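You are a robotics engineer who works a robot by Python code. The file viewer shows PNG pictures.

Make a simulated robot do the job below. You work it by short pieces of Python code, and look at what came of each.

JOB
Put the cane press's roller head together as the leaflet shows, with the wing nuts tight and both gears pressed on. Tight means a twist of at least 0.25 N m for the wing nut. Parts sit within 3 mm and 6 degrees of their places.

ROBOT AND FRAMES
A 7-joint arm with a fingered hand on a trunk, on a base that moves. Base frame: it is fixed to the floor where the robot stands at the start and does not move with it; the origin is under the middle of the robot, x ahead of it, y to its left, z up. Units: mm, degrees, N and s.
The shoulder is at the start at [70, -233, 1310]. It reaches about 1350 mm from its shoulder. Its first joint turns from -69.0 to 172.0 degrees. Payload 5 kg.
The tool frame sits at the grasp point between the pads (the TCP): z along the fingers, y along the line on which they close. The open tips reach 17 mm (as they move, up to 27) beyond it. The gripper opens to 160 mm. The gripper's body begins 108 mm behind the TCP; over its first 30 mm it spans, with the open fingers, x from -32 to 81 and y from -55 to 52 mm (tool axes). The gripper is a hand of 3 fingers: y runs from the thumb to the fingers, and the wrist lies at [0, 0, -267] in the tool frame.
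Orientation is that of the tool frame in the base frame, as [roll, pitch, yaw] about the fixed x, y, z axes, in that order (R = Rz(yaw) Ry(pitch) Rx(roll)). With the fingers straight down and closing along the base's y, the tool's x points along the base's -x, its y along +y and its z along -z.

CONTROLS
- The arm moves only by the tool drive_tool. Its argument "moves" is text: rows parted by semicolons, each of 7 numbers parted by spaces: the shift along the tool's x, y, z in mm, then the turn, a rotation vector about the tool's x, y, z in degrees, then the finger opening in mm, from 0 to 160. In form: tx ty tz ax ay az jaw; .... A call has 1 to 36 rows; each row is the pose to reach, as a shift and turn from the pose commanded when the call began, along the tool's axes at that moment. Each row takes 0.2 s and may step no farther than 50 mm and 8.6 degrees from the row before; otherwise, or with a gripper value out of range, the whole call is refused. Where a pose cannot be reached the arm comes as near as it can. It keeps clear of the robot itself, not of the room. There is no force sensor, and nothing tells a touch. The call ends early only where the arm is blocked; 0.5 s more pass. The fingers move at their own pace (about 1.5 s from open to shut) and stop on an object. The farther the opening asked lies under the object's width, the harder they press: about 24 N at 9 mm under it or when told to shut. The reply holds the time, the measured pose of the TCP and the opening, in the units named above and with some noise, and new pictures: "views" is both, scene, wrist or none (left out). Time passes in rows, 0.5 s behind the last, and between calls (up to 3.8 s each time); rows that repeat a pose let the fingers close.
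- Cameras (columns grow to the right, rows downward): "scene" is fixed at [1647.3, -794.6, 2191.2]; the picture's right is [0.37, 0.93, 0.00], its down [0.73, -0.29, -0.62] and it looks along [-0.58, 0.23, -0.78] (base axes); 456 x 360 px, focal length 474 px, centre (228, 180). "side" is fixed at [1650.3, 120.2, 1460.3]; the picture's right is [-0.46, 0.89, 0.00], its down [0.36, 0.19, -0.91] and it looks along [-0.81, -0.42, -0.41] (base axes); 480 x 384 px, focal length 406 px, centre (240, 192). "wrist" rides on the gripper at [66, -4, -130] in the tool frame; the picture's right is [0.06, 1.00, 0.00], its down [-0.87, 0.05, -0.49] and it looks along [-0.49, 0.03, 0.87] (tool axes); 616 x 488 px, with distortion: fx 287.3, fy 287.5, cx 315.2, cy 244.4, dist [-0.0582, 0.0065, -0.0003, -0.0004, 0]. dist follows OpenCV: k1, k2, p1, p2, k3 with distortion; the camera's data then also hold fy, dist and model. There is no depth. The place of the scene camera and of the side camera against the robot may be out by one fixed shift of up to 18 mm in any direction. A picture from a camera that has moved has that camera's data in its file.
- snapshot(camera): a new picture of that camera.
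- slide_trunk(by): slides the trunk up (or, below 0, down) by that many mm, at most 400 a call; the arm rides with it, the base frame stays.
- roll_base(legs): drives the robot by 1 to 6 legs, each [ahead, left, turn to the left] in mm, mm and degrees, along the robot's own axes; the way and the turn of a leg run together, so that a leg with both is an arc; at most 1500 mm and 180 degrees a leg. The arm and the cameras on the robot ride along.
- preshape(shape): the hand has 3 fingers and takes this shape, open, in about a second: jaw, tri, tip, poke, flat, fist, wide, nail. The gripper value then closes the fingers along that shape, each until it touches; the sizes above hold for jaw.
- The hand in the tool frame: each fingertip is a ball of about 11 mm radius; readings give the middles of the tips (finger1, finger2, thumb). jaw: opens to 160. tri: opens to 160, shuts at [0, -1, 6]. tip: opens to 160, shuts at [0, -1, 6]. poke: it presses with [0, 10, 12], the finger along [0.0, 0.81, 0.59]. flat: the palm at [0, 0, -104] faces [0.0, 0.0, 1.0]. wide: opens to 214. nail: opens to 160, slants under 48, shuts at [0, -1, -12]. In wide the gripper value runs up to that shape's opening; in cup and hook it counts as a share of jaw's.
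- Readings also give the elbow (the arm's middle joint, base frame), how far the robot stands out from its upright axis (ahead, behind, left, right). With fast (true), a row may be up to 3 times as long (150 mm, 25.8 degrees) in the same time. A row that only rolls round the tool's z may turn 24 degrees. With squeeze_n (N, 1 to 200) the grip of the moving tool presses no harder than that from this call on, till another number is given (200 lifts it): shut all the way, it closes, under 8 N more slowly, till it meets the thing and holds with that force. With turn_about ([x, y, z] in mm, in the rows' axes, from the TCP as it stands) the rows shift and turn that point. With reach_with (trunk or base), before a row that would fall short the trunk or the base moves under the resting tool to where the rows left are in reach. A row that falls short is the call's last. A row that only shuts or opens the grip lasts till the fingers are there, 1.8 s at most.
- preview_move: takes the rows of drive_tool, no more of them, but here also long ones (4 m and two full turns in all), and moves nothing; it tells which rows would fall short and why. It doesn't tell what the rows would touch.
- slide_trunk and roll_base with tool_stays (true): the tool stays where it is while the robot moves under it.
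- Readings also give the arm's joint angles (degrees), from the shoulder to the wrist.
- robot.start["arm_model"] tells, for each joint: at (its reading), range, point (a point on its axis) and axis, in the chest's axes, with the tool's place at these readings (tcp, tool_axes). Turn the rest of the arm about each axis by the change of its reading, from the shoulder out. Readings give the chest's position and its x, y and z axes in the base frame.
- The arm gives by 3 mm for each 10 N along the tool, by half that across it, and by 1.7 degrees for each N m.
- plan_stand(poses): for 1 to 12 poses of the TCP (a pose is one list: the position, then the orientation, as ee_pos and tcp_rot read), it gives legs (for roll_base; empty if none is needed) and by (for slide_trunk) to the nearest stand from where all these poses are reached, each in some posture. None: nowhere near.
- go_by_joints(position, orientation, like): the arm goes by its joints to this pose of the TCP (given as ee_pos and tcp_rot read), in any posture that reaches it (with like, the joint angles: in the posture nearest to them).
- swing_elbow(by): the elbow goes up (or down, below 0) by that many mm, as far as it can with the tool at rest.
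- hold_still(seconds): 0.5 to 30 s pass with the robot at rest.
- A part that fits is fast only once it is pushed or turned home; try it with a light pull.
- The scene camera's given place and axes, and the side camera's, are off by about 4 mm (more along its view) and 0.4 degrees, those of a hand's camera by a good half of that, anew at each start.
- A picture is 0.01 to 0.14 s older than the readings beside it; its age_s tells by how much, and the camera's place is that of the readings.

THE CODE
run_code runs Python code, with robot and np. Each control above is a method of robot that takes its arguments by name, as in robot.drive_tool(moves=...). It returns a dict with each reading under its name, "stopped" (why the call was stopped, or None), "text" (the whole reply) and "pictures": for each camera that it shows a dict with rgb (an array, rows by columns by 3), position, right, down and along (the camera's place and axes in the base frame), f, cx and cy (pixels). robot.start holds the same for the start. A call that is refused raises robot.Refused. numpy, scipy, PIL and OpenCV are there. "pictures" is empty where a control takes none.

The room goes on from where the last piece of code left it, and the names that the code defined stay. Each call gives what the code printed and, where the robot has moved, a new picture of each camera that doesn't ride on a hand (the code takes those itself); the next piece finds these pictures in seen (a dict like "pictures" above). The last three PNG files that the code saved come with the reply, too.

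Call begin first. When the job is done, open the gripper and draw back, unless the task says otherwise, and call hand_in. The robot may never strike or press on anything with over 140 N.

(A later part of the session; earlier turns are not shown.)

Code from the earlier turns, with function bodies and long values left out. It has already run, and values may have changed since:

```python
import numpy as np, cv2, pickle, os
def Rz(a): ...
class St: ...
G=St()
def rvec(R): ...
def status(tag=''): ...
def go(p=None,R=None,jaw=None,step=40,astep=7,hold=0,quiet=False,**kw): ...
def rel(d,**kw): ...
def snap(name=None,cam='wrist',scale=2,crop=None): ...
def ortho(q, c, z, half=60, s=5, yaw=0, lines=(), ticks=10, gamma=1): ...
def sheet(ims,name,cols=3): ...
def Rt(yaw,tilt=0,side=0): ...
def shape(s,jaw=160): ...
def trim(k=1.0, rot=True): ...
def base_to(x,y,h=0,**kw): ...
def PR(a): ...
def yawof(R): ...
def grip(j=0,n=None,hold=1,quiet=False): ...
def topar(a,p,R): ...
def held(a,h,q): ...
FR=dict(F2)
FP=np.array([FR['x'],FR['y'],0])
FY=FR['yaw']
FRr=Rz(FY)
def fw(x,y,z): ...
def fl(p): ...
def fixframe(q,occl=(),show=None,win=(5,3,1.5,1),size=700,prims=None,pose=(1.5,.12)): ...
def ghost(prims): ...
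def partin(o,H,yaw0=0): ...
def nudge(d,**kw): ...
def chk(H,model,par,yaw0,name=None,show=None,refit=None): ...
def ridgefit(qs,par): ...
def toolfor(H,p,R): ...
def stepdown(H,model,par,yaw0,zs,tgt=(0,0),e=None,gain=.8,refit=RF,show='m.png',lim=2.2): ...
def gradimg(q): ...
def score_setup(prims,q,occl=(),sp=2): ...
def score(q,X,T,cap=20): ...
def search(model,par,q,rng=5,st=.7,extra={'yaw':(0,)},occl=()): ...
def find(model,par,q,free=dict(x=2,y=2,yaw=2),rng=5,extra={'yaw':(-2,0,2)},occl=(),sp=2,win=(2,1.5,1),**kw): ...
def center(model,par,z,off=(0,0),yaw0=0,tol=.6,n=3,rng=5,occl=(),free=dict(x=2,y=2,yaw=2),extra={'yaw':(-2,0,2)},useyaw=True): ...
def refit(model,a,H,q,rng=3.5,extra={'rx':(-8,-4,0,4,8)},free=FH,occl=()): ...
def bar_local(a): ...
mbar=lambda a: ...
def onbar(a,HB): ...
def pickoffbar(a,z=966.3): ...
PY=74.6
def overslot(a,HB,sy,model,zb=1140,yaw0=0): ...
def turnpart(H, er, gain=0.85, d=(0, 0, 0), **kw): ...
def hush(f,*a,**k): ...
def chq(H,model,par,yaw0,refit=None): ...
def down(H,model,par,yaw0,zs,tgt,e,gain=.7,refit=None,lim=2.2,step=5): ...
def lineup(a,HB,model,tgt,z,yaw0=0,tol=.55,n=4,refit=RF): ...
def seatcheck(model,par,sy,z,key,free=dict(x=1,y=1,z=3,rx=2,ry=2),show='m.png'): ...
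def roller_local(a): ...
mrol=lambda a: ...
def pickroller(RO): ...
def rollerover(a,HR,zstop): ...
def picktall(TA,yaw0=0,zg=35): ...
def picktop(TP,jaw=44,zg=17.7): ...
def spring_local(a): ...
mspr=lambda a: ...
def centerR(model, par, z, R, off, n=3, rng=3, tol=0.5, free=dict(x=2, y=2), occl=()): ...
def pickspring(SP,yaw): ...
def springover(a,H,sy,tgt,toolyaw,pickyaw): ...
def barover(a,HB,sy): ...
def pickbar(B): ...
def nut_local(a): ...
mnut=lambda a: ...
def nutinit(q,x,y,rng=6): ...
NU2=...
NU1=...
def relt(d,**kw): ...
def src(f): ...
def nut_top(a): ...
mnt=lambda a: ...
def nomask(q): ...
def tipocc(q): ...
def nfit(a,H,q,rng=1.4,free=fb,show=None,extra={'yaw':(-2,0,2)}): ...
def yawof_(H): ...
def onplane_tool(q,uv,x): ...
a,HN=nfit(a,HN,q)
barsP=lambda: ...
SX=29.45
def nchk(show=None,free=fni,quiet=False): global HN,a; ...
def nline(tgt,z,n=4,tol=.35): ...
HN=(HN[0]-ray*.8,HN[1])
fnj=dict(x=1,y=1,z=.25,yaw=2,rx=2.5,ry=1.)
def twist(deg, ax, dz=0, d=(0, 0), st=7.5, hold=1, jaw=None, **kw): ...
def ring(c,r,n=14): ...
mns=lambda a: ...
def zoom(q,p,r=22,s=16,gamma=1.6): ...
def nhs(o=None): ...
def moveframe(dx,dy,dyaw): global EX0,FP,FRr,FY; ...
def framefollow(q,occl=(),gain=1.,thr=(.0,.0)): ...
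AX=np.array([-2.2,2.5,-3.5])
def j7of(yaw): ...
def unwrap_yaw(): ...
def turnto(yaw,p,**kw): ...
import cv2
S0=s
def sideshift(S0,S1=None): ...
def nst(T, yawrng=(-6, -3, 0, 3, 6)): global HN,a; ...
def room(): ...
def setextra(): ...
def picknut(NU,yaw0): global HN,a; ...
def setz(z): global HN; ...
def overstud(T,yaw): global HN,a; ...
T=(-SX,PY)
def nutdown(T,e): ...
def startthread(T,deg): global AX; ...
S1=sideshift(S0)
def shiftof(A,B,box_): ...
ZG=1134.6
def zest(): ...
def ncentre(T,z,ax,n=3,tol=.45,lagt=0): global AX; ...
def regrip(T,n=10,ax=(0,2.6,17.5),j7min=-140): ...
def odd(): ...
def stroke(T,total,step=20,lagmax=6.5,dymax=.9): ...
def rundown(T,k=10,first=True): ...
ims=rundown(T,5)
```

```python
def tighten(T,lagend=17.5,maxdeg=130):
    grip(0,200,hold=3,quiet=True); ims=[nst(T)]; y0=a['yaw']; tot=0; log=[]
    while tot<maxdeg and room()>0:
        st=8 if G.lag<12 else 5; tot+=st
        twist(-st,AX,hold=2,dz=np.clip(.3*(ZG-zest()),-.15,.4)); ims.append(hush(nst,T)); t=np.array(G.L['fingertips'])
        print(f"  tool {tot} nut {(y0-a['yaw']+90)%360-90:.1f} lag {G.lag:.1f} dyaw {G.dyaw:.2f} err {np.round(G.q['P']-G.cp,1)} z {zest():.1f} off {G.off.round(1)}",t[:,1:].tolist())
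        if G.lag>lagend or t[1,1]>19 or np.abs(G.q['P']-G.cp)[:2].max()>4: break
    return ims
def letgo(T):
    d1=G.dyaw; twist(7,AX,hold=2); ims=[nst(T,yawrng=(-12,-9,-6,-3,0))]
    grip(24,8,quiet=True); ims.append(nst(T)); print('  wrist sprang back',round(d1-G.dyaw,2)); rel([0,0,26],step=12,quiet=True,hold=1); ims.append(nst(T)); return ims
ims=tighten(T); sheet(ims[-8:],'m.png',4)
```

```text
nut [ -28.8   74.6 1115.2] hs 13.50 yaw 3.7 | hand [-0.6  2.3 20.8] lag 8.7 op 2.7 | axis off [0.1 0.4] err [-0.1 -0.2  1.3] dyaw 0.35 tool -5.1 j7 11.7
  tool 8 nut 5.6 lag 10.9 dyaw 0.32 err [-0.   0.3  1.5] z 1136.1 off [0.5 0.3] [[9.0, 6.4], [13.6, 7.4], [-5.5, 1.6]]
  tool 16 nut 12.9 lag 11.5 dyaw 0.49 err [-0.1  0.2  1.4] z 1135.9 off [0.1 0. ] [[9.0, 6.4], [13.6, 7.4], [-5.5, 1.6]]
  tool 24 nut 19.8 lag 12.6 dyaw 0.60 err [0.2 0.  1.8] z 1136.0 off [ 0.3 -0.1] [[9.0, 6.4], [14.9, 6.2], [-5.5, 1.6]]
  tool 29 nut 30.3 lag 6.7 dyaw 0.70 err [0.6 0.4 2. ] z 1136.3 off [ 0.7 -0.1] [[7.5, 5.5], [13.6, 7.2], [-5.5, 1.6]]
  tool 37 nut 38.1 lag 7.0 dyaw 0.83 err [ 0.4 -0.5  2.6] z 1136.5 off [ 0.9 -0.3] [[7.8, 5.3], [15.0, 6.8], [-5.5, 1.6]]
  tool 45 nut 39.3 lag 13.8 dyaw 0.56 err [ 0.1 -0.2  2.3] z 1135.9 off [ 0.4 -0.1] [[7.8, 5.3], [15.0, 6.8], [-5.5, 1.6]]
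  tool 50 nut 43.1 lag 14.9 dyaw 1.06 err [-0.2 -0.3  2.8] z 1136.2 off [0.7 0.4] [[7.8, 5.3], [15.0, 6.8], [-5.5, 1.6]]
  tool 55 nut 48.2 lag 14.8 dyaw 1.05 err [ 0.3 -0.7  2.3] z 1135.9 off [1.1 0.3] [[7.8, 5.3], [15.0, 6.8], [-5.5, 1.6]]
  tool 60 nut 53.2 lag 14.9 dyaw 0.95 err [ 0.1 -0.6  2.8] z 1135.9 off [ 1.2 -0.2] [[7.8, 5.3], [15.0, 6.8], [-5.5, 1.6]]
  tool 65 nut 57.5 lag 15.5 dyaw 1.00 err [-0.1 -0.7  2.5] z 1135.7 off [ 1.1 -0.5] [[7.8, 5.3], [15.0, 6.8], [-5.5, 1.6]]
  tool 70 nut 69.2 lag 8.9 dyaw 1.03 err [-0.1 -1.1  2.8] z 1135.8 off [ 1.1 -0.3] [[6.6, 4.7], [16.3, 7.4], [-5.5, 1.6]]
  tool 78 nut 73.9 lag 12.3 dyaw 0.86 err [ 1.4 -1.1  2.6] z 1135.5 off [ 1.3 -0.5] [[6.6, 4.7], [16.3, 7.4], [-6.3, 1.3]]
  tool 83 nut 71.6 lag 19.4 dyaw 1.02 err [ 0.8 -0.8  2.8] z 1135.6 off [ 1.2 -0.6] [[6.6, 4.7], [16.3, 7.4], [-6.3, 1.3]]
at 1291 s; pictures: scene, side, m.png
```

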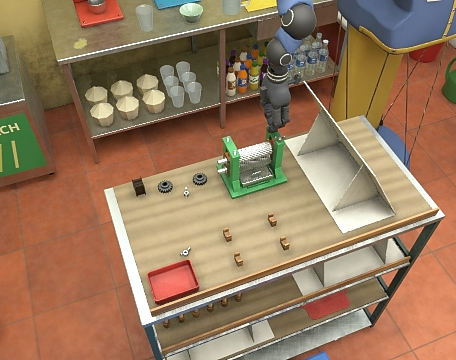

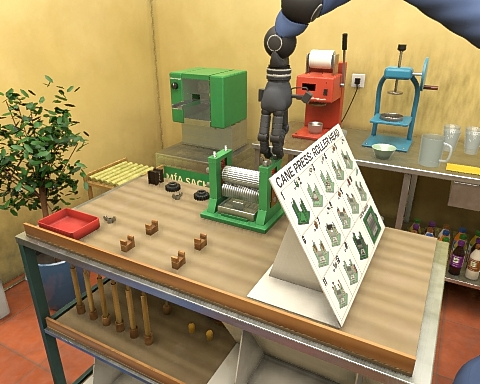

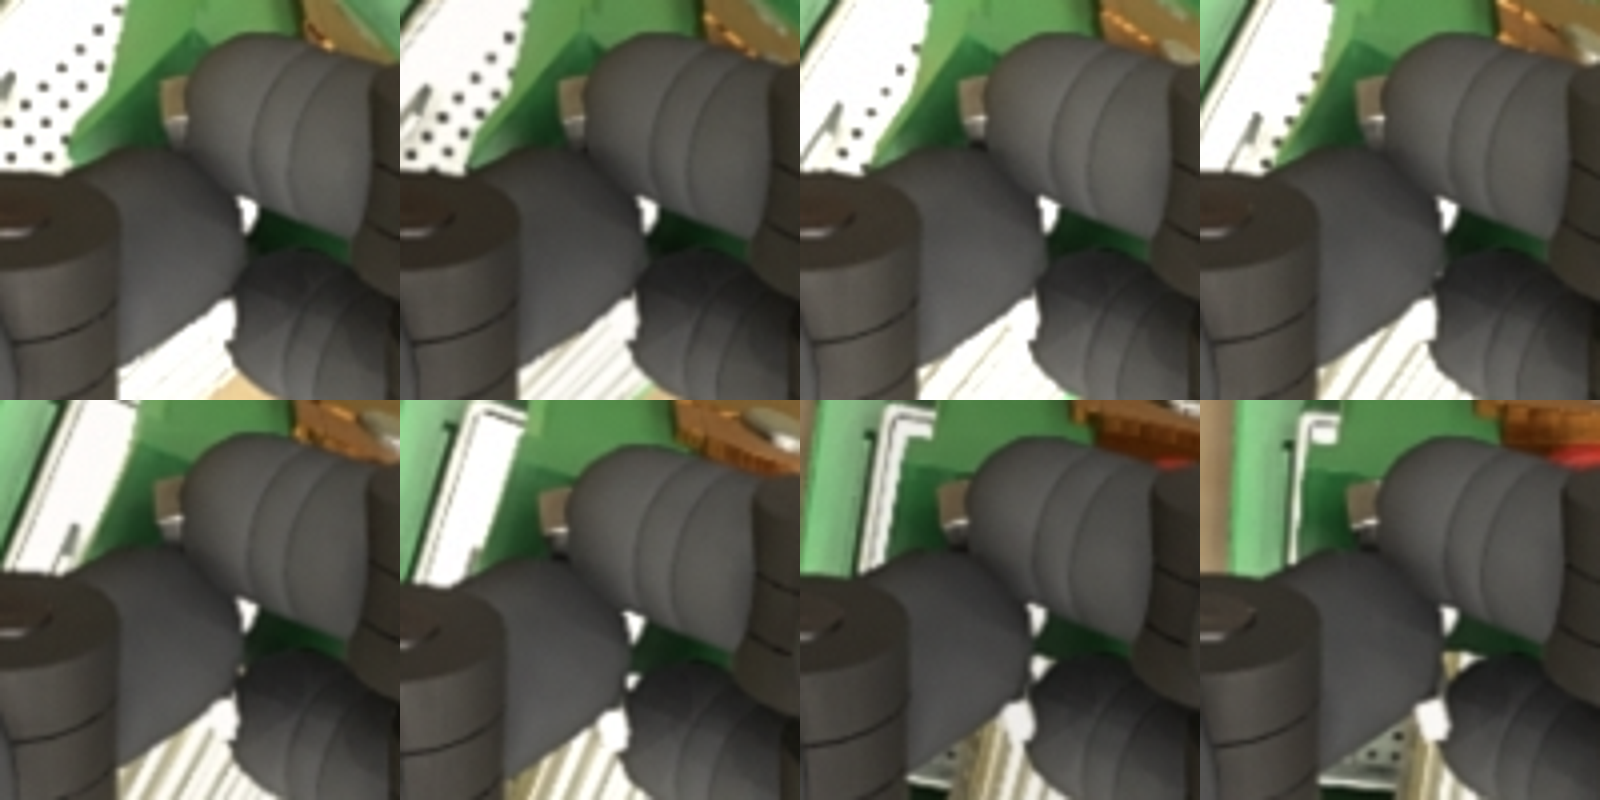

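```python
d1=G.dyaw; twist(7,AX,hold=2); q=snap(); print('back',(yawof(q['R'])-yawof(G.cR)+180)%360-180)
grip(24,8,quiet=True); ims=[nst(T,yawrng=(-12,-8,-4,0,4,8,12))]; print(d1-G.dyaw); rel([0,0,26],step=12,quiet=True,hold=1); ims.append(nst(T)); sheet(ims,'m.png',2)
```

```text
back 0.3390063084452777
  nut [ -29.3   73.9 1115. ] hs 13.60 yaw -67.1 | hand [ 0.3  3.7 18.1] lag 14.1 op 25.0 | axis off [-0.9 -1.2] err [-2.4 -1.2  2.1] dyaw 0.18 tool -81.3 j7 82.4
0.8417252297244602
  nut [ -29.3   74.1 1115.1] hs 13.99 yaw -67.5 | hand [ 0.6  3.2 43.7] lag 13.7 op 24.8 | axis off [-0.2 -1.2] err [-1.3 -0.5  1.4] dyaw 0.17 tool -81.3 j7 81.4
at 1294 s; pictures: scene, side, m.png
```

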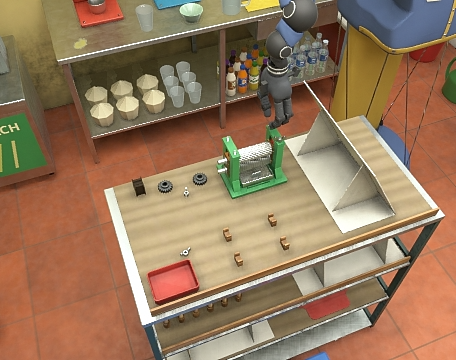

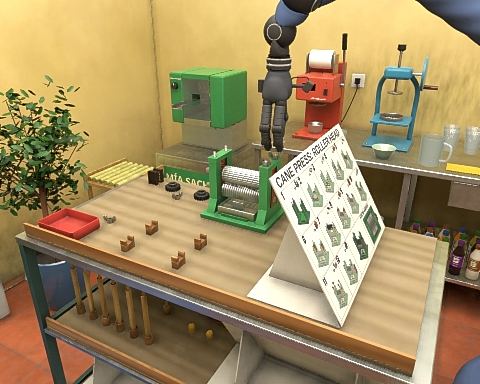

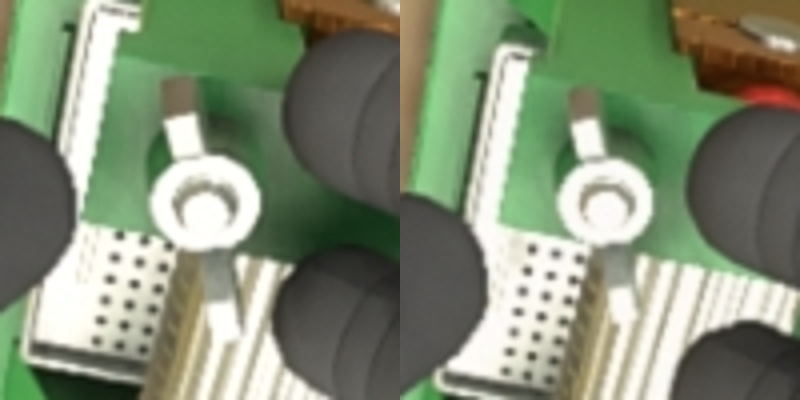

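```python
NF2=dict(a,z=1115.0); G.nuts.append(NF2); setextra()
go(np.r_[G.cp[:2],1290],quiet=True)
turnto(0,[760,-380,1290]); base_to(250,250); status(); G.j0=30
go([900,-600,1120],Rt(0),hold=1,quiet=True); trim(.9); grip(100,quiet=True); status()
q1=snap('w')
S2=sideshift(S0)
```

```text
base t 1302.6 p [ 751.8 -743.6 1291.7] rpy [180.    0.1 179.7] op 24.7 | err [-0.63 -0.49  0.54] rot [-0.02 -0.02 -0.05] | j [-16 141 -38  71 -44  63  -1] 
   xyh [250.6, 255.6, -0.1] chest [250.9, 243.9, 1311.9] [565.0, 280.0, 280.0, 1072.0]
 t 1302.6 p [ 751.8 -743.6 1291.7] rpy [180.    0.1 179.7] op 24.7 | err [-0.63 -0.49  0.54] rot [-0.02 -0.02 -0.05] | j [-16 141 -38  71 -44  63  -1] 
 t 1306.5 p [ 898.1 -601.7 1121.3] rpy [180.    0.1 179.7] op 98.1 | err [-0.8  -0.38  0.1 ] rot [ 0.01  0.01 -0.11] | j [-26 136 -16  83 -43  45  18] 
[('L', [0.6200000047683716, -0.14000000059604645], 0.994), ('M', [0.6299999952316284, -0.1599999964237213], 0.996), ('topL', [0.550000011920929, 0.07000000029802322], 0.995), ('ref', [0.7900000214576721, -0.17000000178813934], 0.986)]
at 1307 s; pictures: scene, side, w.png
```

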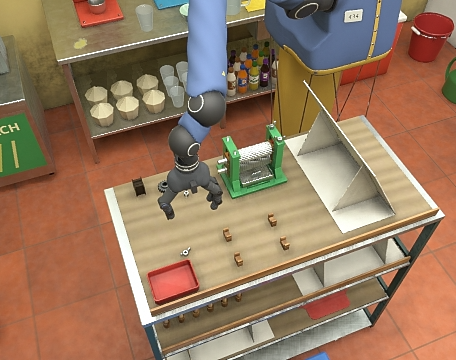

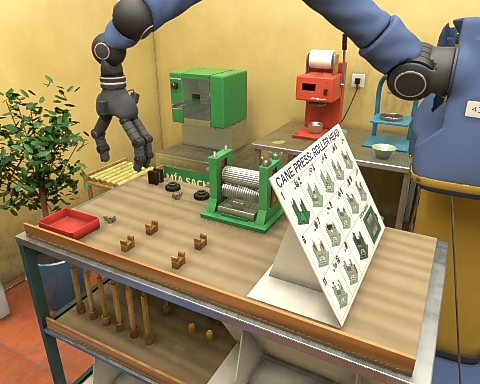

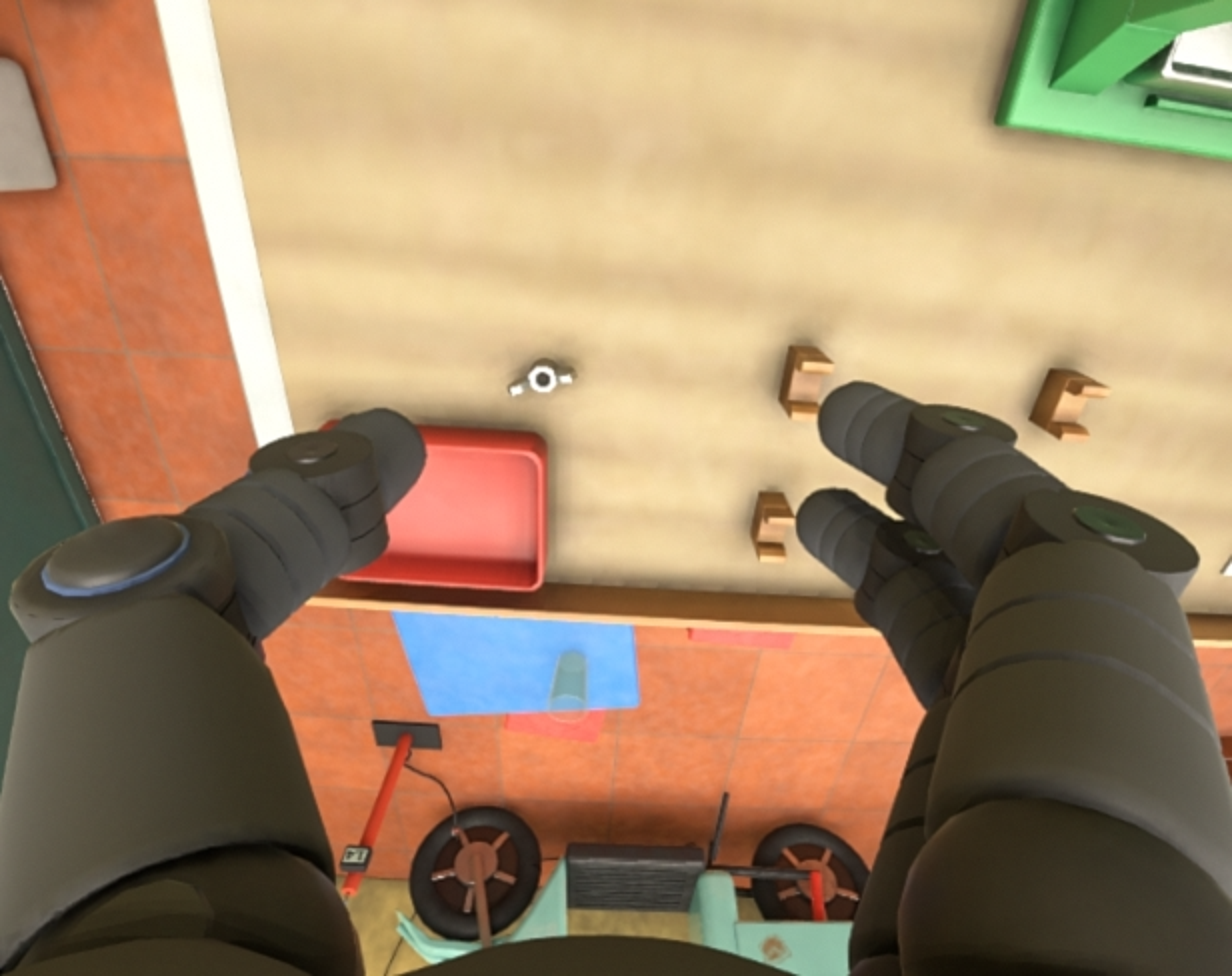

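```python
b=hush(find,mnut,NU2,q1,rng=5); NU2.update(b); print('NU2',round(b['x'],1),round(b['y'],1),round(b['yaw'],1))
go([960,-640,1070],Rt(30),hold=1,quiet=True); q2=snap('w')
go([720,-568,1090],Rt(0),hold=1,quiet=True); trim(.9); q3=snap('w2')
b=hush(find,mnut,NU1,q3,rng=5); NU1.update(b); print('NU1',round(b['x'],1),round(b['y'],1),round(b['yaw'],1))
sheet([ortho(q1,[945,-645],975,half=70,s=4),ortho(q2,[945,-645],975,half=70,s=4),ortho(q3,[700,-565],958,half=93,s=3)],'m.png',3)
```

```text
NU2 931.4 -642.0 105.9
NU1 722.7 -566.4 159.5
at 1311 s; pictures: scene, side, w.png, w2.png, m.png
```

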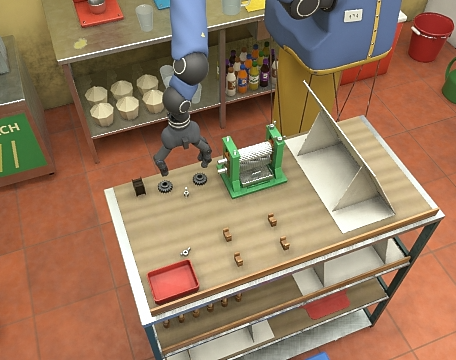

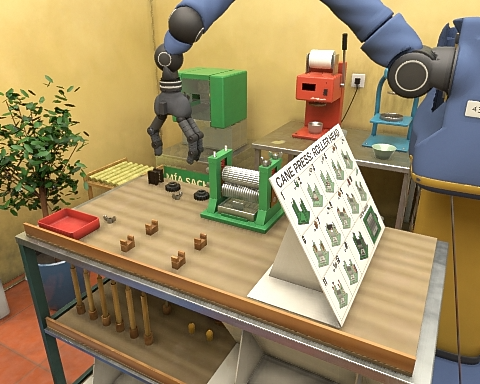

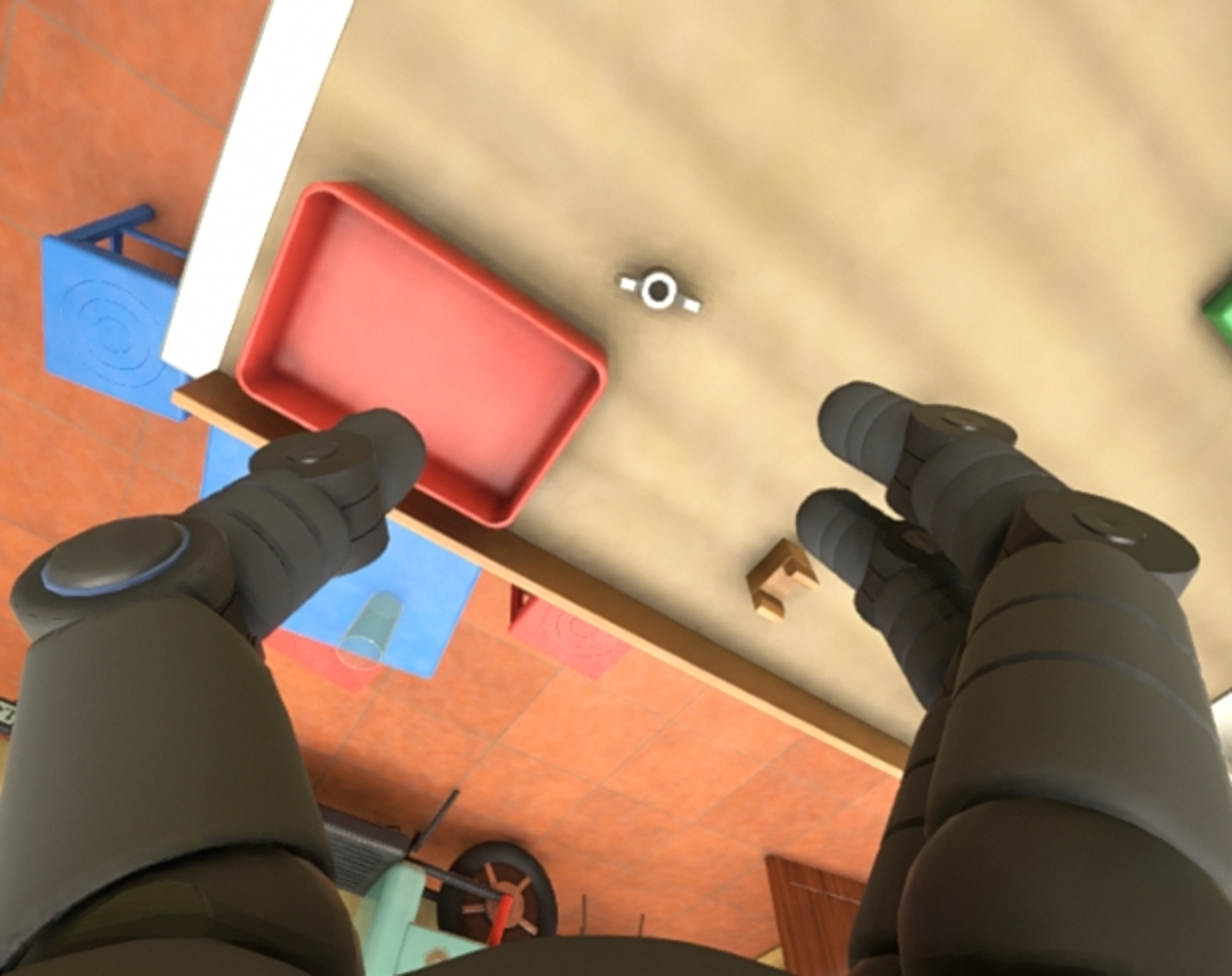

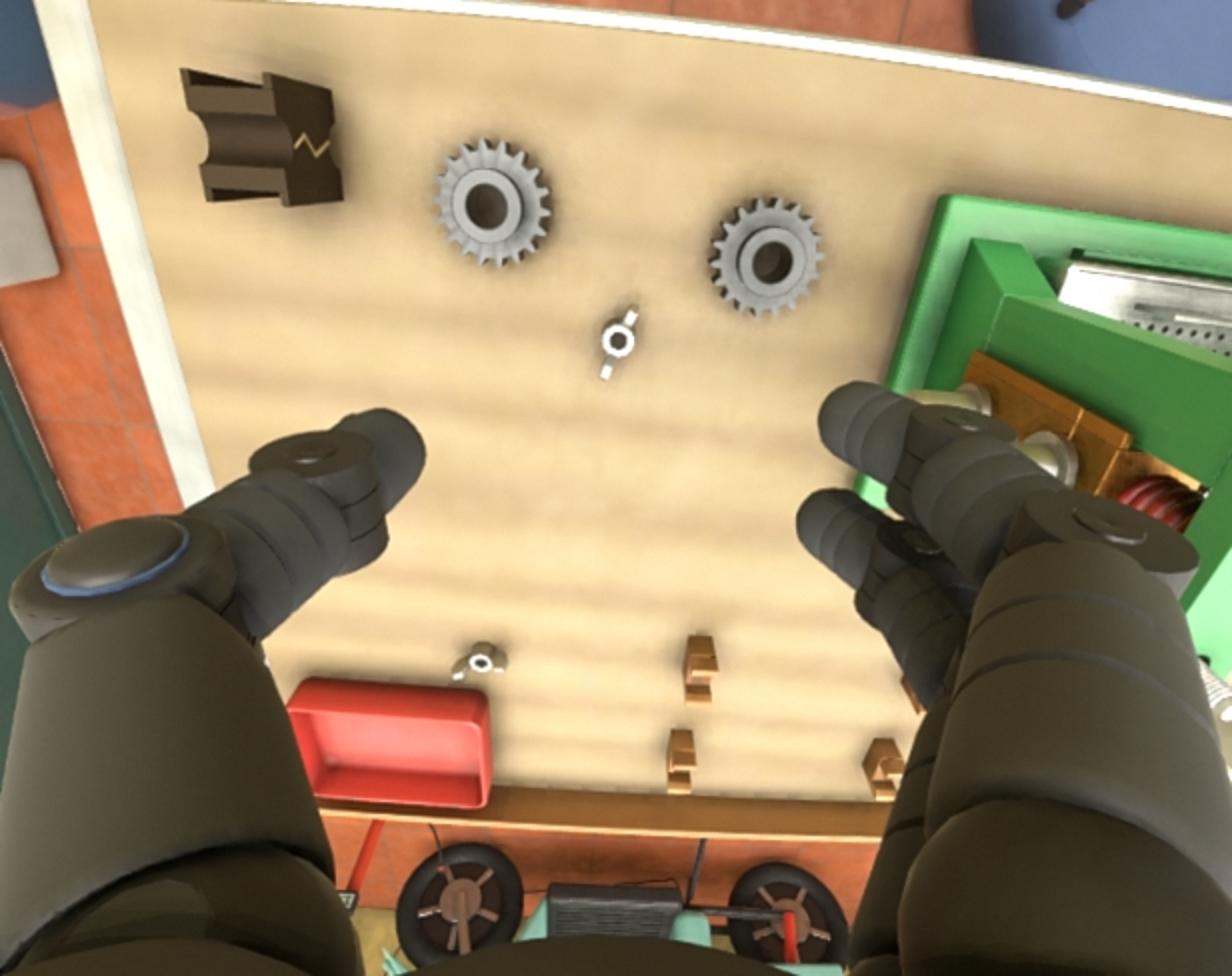

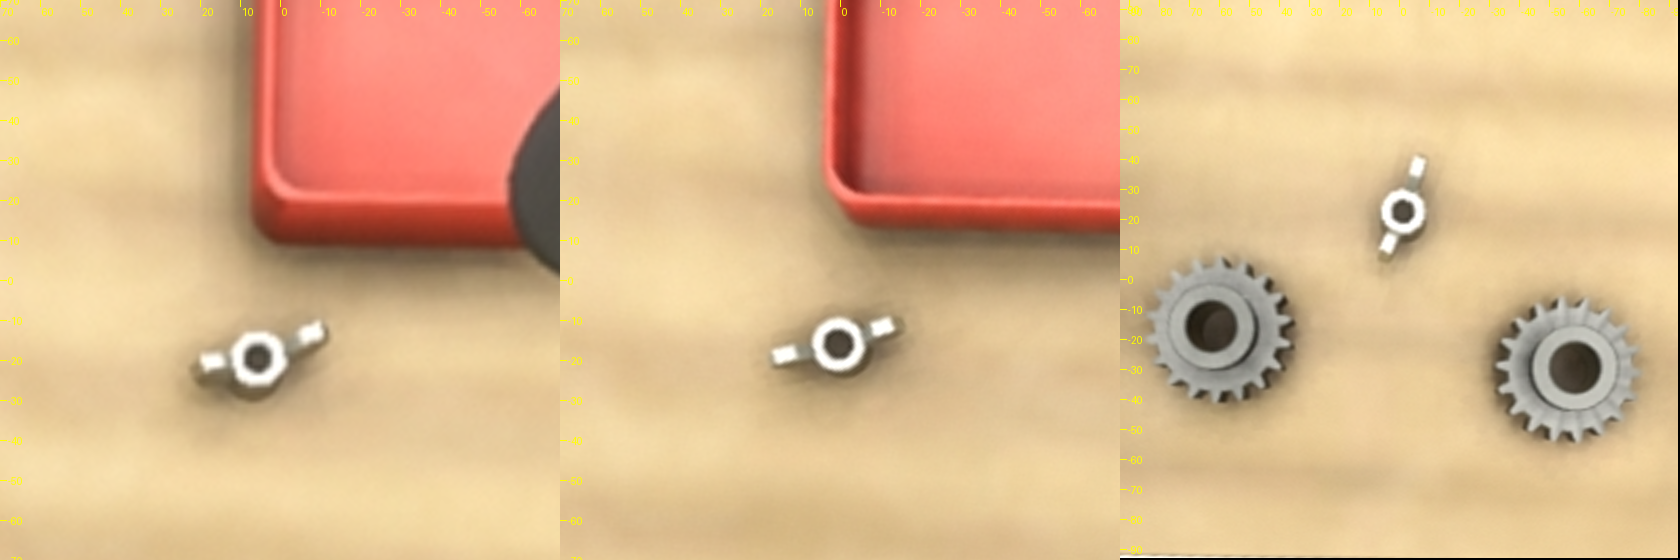

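```python
go([NU1['x'],NU1['y']-10,1100],Rt(-14.5),quiet=True); shape('nail'); grip(30,quiet=True)
picknut(NU1,186); status(); q=snap('w')
```

```text
nut at 723.0 -568.3 157.9
before [0.  2.5 1.4]
945.0 944.7 -0.5
944.0 943.7 -0.4
943.0 943.6 0.4
[-0.19  1.99 -2.43]
  nut in hand [-0.21  1.77 -2.52] rot [-0.3  -0.16 -1.28] op 5.0 [[15.9, 13.1, -12.3], [-15.0, 12.2, -13.0], [0.7, -15.2, -12.9]]
  nut in hand [-0.22  1.53 -2.5 ] rot [-0.38 -0.17 -0.4 ] op 4.9 [[15.1, 12.4, -12.1], [-15.1, 11.5, -10.9], [-0.7, -15.5, -13.0]]
z 965.7454723609446
 t 1328.8 p [ 721.4 -568.   963.7] rpy [179.8  -0.1 165.2] op 4.9 | err [0.34 2.54 0.7 ] rot [ 0.2   0.2  -0.17] | j [ -9 124 -33 105 -41  23  32]
at 1329 s; pictures: scene, side, m.png, w.png
```

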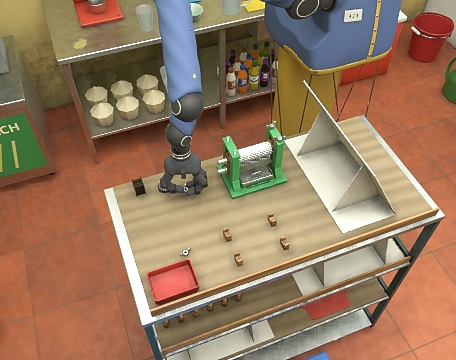

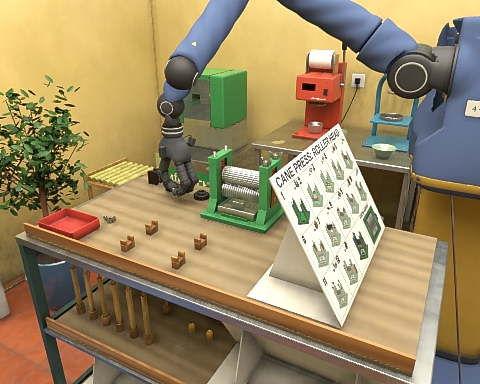

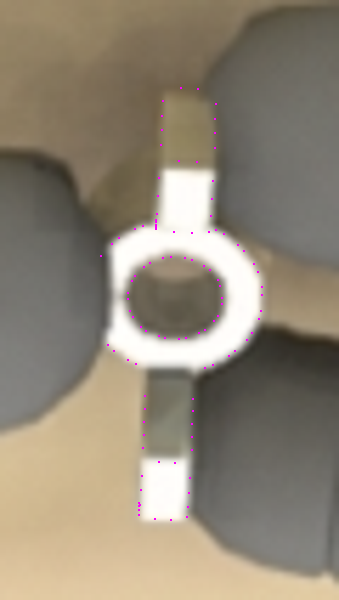

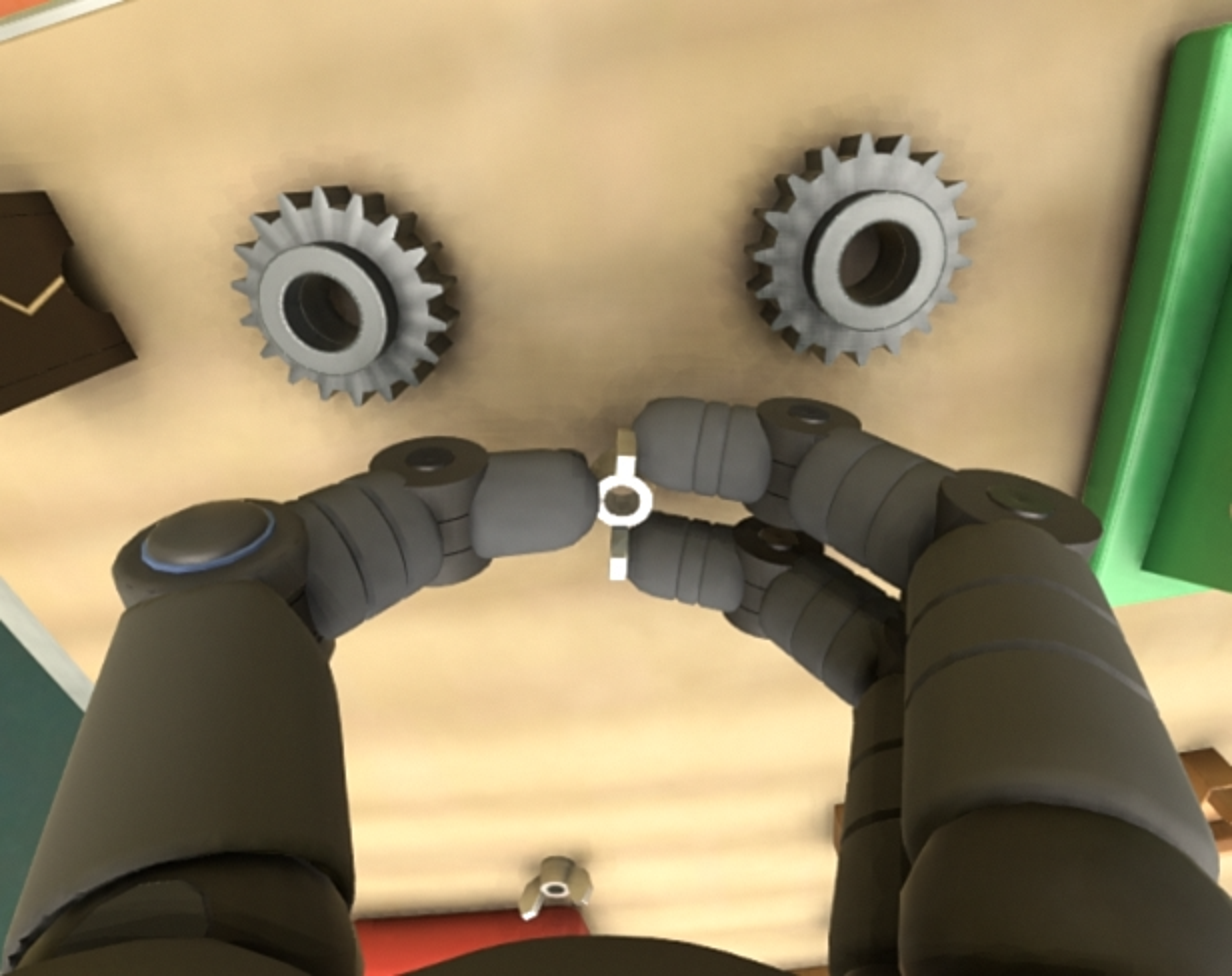

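```python
QG1=q; QG0=q3
def room(): return 156-G.L['joint angles'][6]
rel([0,0,60],step=15,quiet=True); go([721,-560,1185],step=25,quiet=True)
T=(SX,-PY); go(fw(*T,1190),Rt(0),step=25,quiet=True,hold=1); G.j0=G.L['joint angles'][6]; print('j0',G.j0)
def framefix(qs,occ=lambda q:()):
    ds=[]
    for q in qs:
        o=hush(fixframe,q,occ(q),None,pose=(5,.15)); dR=q['R']@o['R'].T; c=np.array([FR['x'],FR['y'],1090.]); ds.append(np.r_[dR@(c-o['P'])+q['P']-c,rvec(dR)[2]])
    print(np.round(ds,2)); return np.mean(ds,0)
qs=[snap()]
for yw in (90,180):
    turnto(yw,G.cp); qs.append(snap())
d=framefix(qs,lambda q:ghost(mnut(held(a,HN,q)))); moveframe(d[0],d[1],0); print(FP,FY); status()
```

```text
j0 28.8
[[-1.93  1.88  1.52  0.01]
 [-2.64  1.21  0.66 -0.12]
 [-2.1   0.88  1.32 -0.08]]
[ 727.29 -335.55    0.  ] -0.9020000000000001
 t 1340.7 p [ 758.6 -410.3 1190. ] rpy [-179.8    0.2   -0.4] op 4.7 | err [0.82 1.63 0.  ] rot [ 0.2  0.2 -0.4] | j [   2  134  -14  115  -59   35 -151]
at 1341 s; pictures: scene, side
```

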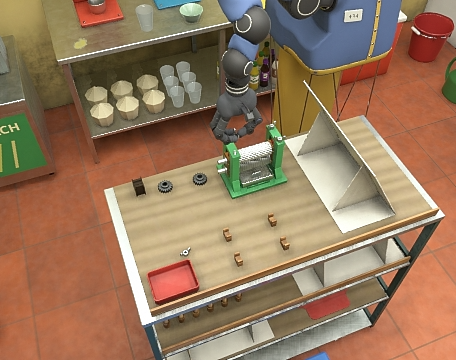

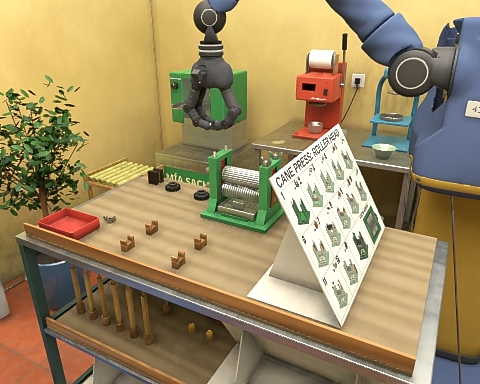

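```python
e,er=overstud(T,184)
```

```text
nut in hand [-0.38  2.42 -2.6 ] rot [ 5.56  0.05 -1.4 ] op 5.3 [[15.8, 12.6, -12.3], [-14.1, 11.8, -12.3], [0.5, -15.0, -13.1]]
  nut [  30.   -74.6 1175.5] tilt [-5.9 -0.1] yaw 2.4| hand [-0.8  2.5 -1.9] -1.3 op 5.3 | dz -0.1 dyaw -0.09 toolyaw -176.5 j7 -154.6
  nut [  30.1  -74.3 1150.9] tilt [-1.8  0.2] yaw 2.3| hand [-0.8  2.6 -1.9] -1.4 op 5.3 | dz -1.1 dyaw -0.05 toolyaw -176.4 j7 -154.9
  nut [  30.1  -74.1 1150.9] tilt [-1.3  0.4] yaw 2.2| hand [-0.9  2.4 -1.9] -1.4 op 5.3 | dz -1.1 dyaw -0.05 toolyaw -176.4 j7 -154.9
  nut [  28.5  -74.5 1132.7] tilt [-1.   0.4] yaw 2.4| hand [-0.9  2.4 -1.9] -1.3 op 5.3 | dz 0.2 dyaw -0.05 toolyaw -176.4 j7 -154.8
  nut [  29.5  -74.3 1133. ] tilt [-1.2  0.5] yaw 2.6| hand [-0.9  2.4 -1.8] -1.1 op 4.6 | dz -1.1 dyaw -0.05 toolyaw -176.4 j7 -154.8
at 1346 s; pictures: scene, side, m.png
```

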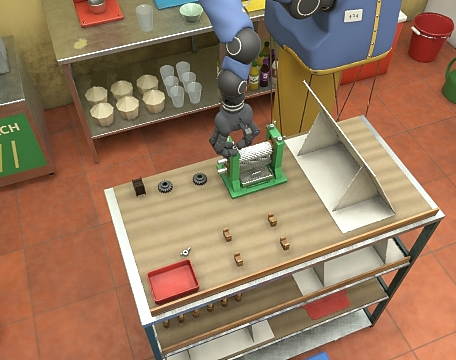

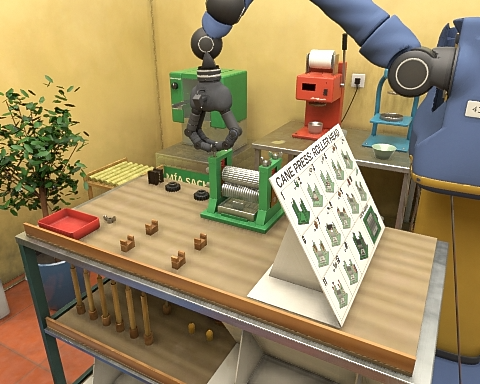

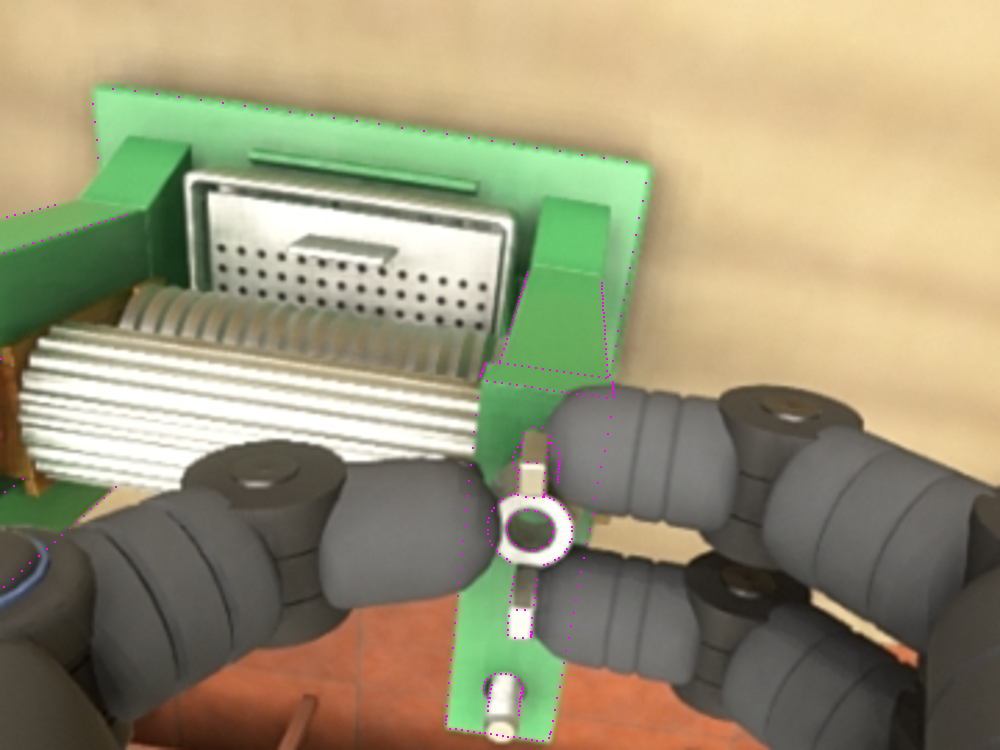

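```python
e,er=nutdown(T,e); status()
```

```text
nut [  30.1  -75.3 1130.4] tilt [-2.5  0.2] yaw 3.5| hand [-0.8  2.4 -1.8] -0.2 op 4.5 | dz -1.4 dyaw -0.09 toolyaw -176.5 j7 -154.8
  nut [  28.4  -74.5 1128.3] tilt [-3. -0.] yaw 3.5| hand [-0.8  2.6 -1.8] -0.1 op 4.5 | dz -1.8 dyaw -0.04 toolyaw -176.4 j7 -154.7
  nut [  29.3  -74.6 1127.4] tilt [-3.2 -0.2] yaw 3.6| hand [-0.8  2.6 -1.8] -0.1 op 4.5 | dz -1.3 dyaw -0.05 toolyaw -176.4 j7 -154.7
  nut [  30.   -75.  1125.5] tilt [-2.6 -0.1] yaw 3.5| hand [-0.8  2.5 -1.8] -0.2 op 4.5 | dz -1.0 dyaw -0.00 toolyaw -176.4 j7 -154.7
  nut [  29.1  -74.6 1124.7] tilt [-3.3 -0.3] yaw 3.4| hand [-0.8  2.6 -1.8] -0.2 op 4.5 | dz -1.3 dyaw -0.05 toolyaw -176.4 j7 -154.6
  nut [  29.8  -74.5 1123.6] tilt [-3.4 -0.3] yaw 3.4| hand [-0.8  2.6 -1.8] -0.2 op 4.5 | dz -0.5 dyaw -0.02 toolyaw -176.4 j7 -154.6
  nut [  29.   -75.  1121.9] tilt [-3.  -0.4] yaw 3.6| hand [-0.8  2.6 -1.7] -0.0 op 4.5 | dz -0.2 dyaw -0.08 toolyaw -176.4 j7 -154.6
held
 t 1349.5 p [ 755.9 -409.9 1121. ] rpy [-176.7   -0.4    3.6] op 4.5 | err [-0.22 -0.53  0.12] rot [-0.38 -0.31 -0.04] | j [   1  130  -17  116  -55   31 -155]
at 1349 s; pictures: scene, side, m.png
```

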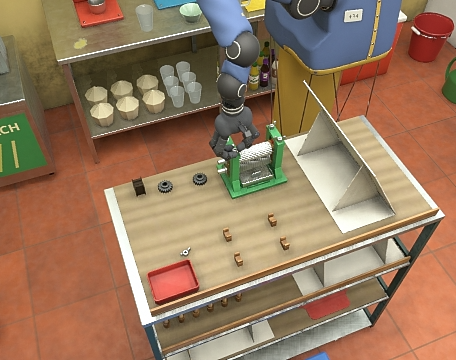

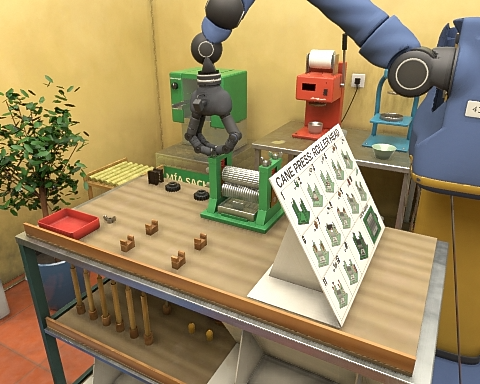

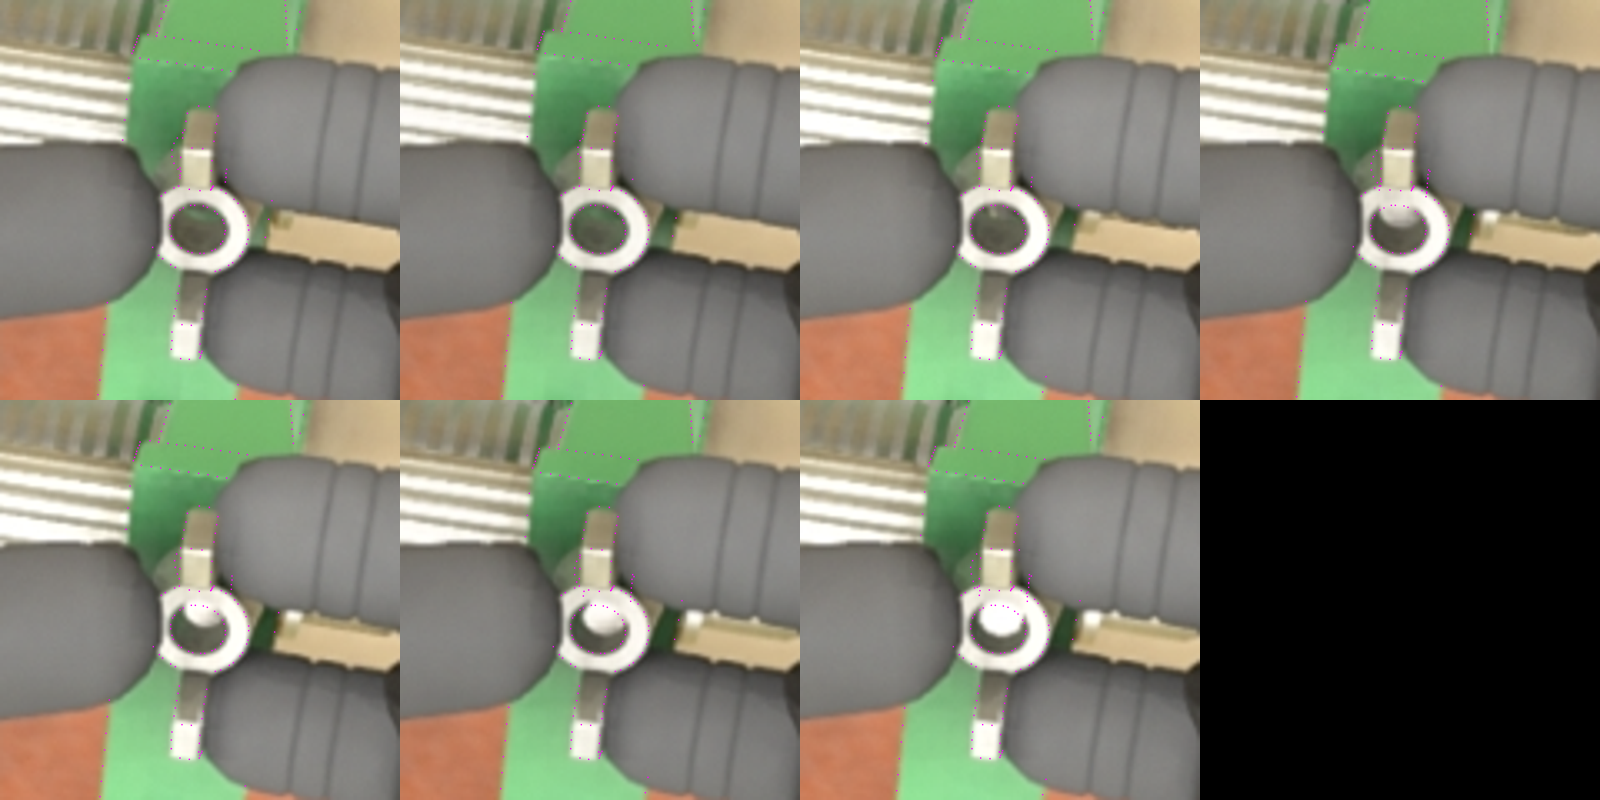

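```python
ims=[]
for k in range(4):
    nudge([.5*(T[0]-e[0]),.5*(T[1]-e[1]),-1.0],step=3,hold=1,quiet=True)
    e,er=nchk(True,free=fnj); ims.append(G.im.resize((400,400)))
    if e[2]<1119.3: break
sheet(ims,'m.png',4)
```

```text
nut [  29.   -74.8 1120.6] tilt [-0.9 -0.4] yaw 3.3| hand [-0.9  2.5 -1.7] -0.3 op 4.4 | dz 0.0 dyaw -0.14 toolyaw -176.5 j7 -154.6
  nut [  29.1  -74.7 1120.4] tilt [-0.2 -0.6] yaw 3.2| hand [-1.   2.4 -1.7] -0.4 op 4.7 | dz 0.5 dyaw -0.09 toolyaw -176.5 j7 -154.8
  nut [  29.1  -74.6 1120.3] tilt [ 0.  -0.4] yaw 3.3| hand [-1.1  2.3 -1.7] -0.3 op 4.7 | dz 1.0 dyaw -0.09 toolyaw -176.5 j7 -154.7
  nut [  28.4  -74.6 1119.6] tilt [0.  0.1] yaw 3.1| hand [-1.8  2.5 -1.7] -0.5 op 5.4 | dz 1.9 dyaw -0.13 toolyaw -176.5 j7 -154.7
at 1352 s; pictures: scene, side, m.png
```

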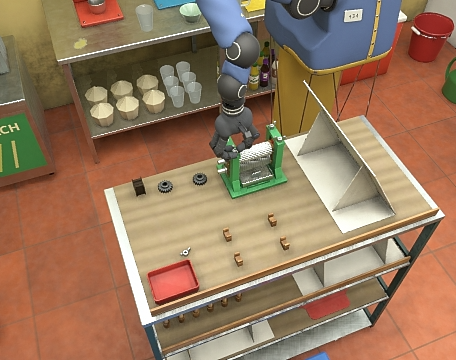

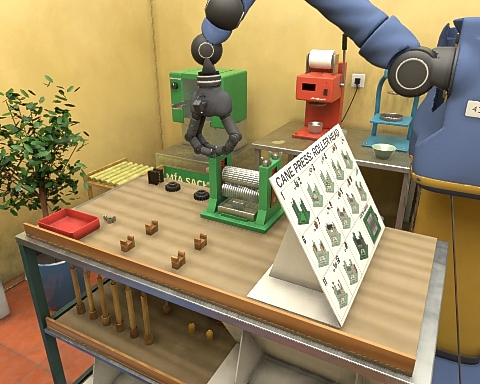

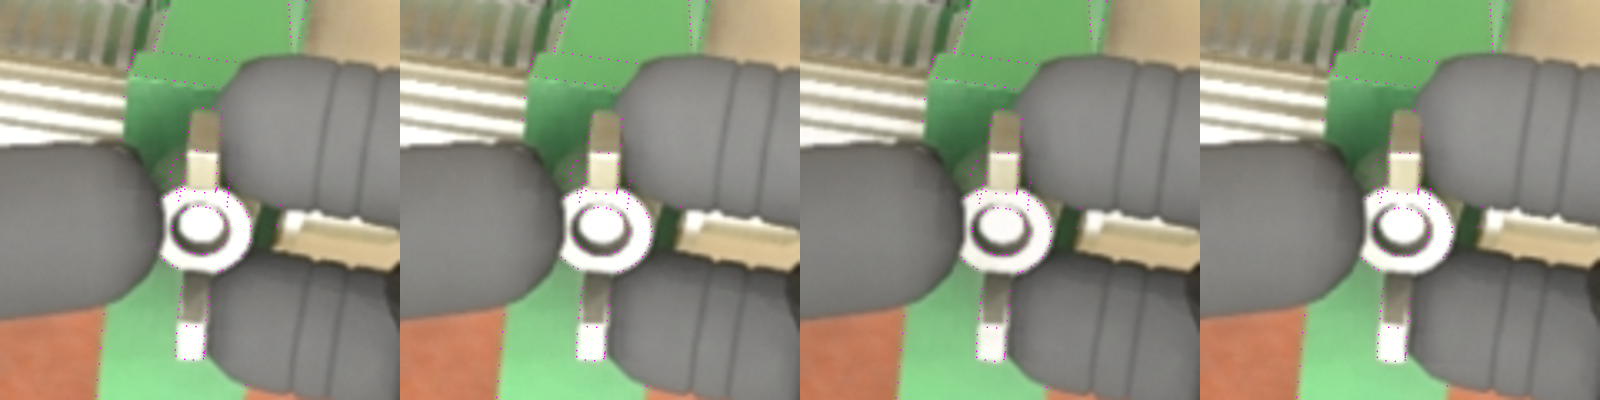

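```python
rel([0,0,2.4],quiet=True,hold=1)
ims=startthread(T,65)
ims+=rundown(T,3)[-3:]; sheet(ims,'m.png',4); status()
```

```text
nut [  29.   -74.5 1119.7] hs 9.30 yaw 3.3 | hand [-1.8  2.9 -1.1] lag -0.4 op 5.5 | axis off [-0.4  0.5] err [-0.2  0.9  1. ] dyaw -0.15 tool -176.5 j7 -154.6
  nut [  28.7  -74.1 1119.4] hs 9.31 yaw -24.4 | hand [-1.8  2.1 -1.7] lag 3.4 op 5.5 | axis off [-0.9  0.2] err [-0.5  0.5 -0.6] dyaw 0.21 tool 151.3 j7 -123.4
  nut [  29.3  -74.  1119.4] hs 9.61 yaw -56.4 | hand [-1.8  2.4 -1.7] lag 4.1 op 5.6 | axis off [-0.2  0.5] err [-0.7  0.9  0.7] dyaw -0.07 tool 118.6 j7 -90.7
  nut [  29.   -73.6 1119.1] hs 9.70 yaw -56.2 | hand [-3.   3.4 -2.6] lag 4.9 op 24.7 | axis off [1.1 0.4] err [ 0.7  0.6 -0.4] dyaw 0.04 tool 118.7 j7 -90.8
  nut [  29.2  -73.7 1119. ] hs 9.67 yaw -57.1 | hand [-2.3  5.7 36.2] lag 4.1 op 22.4 | axis off [0.6 1. ] err [0.8 2.  0.1] dyaw 0.07 tool 118.7 j7 -91.5
regrip: hs 9.42 hand [ 0.5  2.8 14.7] z 1134.0 1135.5 lag 0.2 yaw -57 room 251 [[14.6, 12.7, 6.4], [-15.6, 13.0, 6.1], [-0.1, -14.5, 4.8]]
   turned 251 hs 10.15 hand [-0.4  3.1 15.3] z 1133.8 1135.4 lag 3.6 dyaw 0.11 op 3.3 off [-0.2  0.3] total 251
regrip: hs 9.99 hand [ 0.1  2.3 16.3] z 1134.8 1134.7 lag 1.0 yaw 56 room 180 [[15.4, 12.7, 6.0], [-15.3, 12.3, 5.9], [0.1, -15.1, 4.1]]
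   turned 180 hs 10.75 hand [ 0.6  3.  15.1] z 1133.4 1134.8 lag 2.4 dyaw 0.13 op 3.9 off [-0.6 -0.5] total 431
regrip: hs 10.63 hand [-0.3  2.  17.7] z 1135.5 1135.0 lag -0.0 yaw -123 room 183 [[15.0, 12.3, 6.0], [-14.9, 12.3, 6.2], [0.1, -14.4, 3.8]]
   turned 183 hs 12.24 hand [ 0.9  2.8 16.4] z 1133.7 1134.7 lag 0.9 dyaw 0.19 op 6.3 off [-0.5 -0.7] total 614
 t 1423.1 p [ 752.8 -410.9 1134.6] rpy [180.    0.   53.9] op 6.3 | err [ 1.5  -0.44 -1.07] rot [-0.  -0.   0.2] | j [  4 121 -10 117 -71  25 153]
at 1423 s; pictures: scene, side, m.png
```

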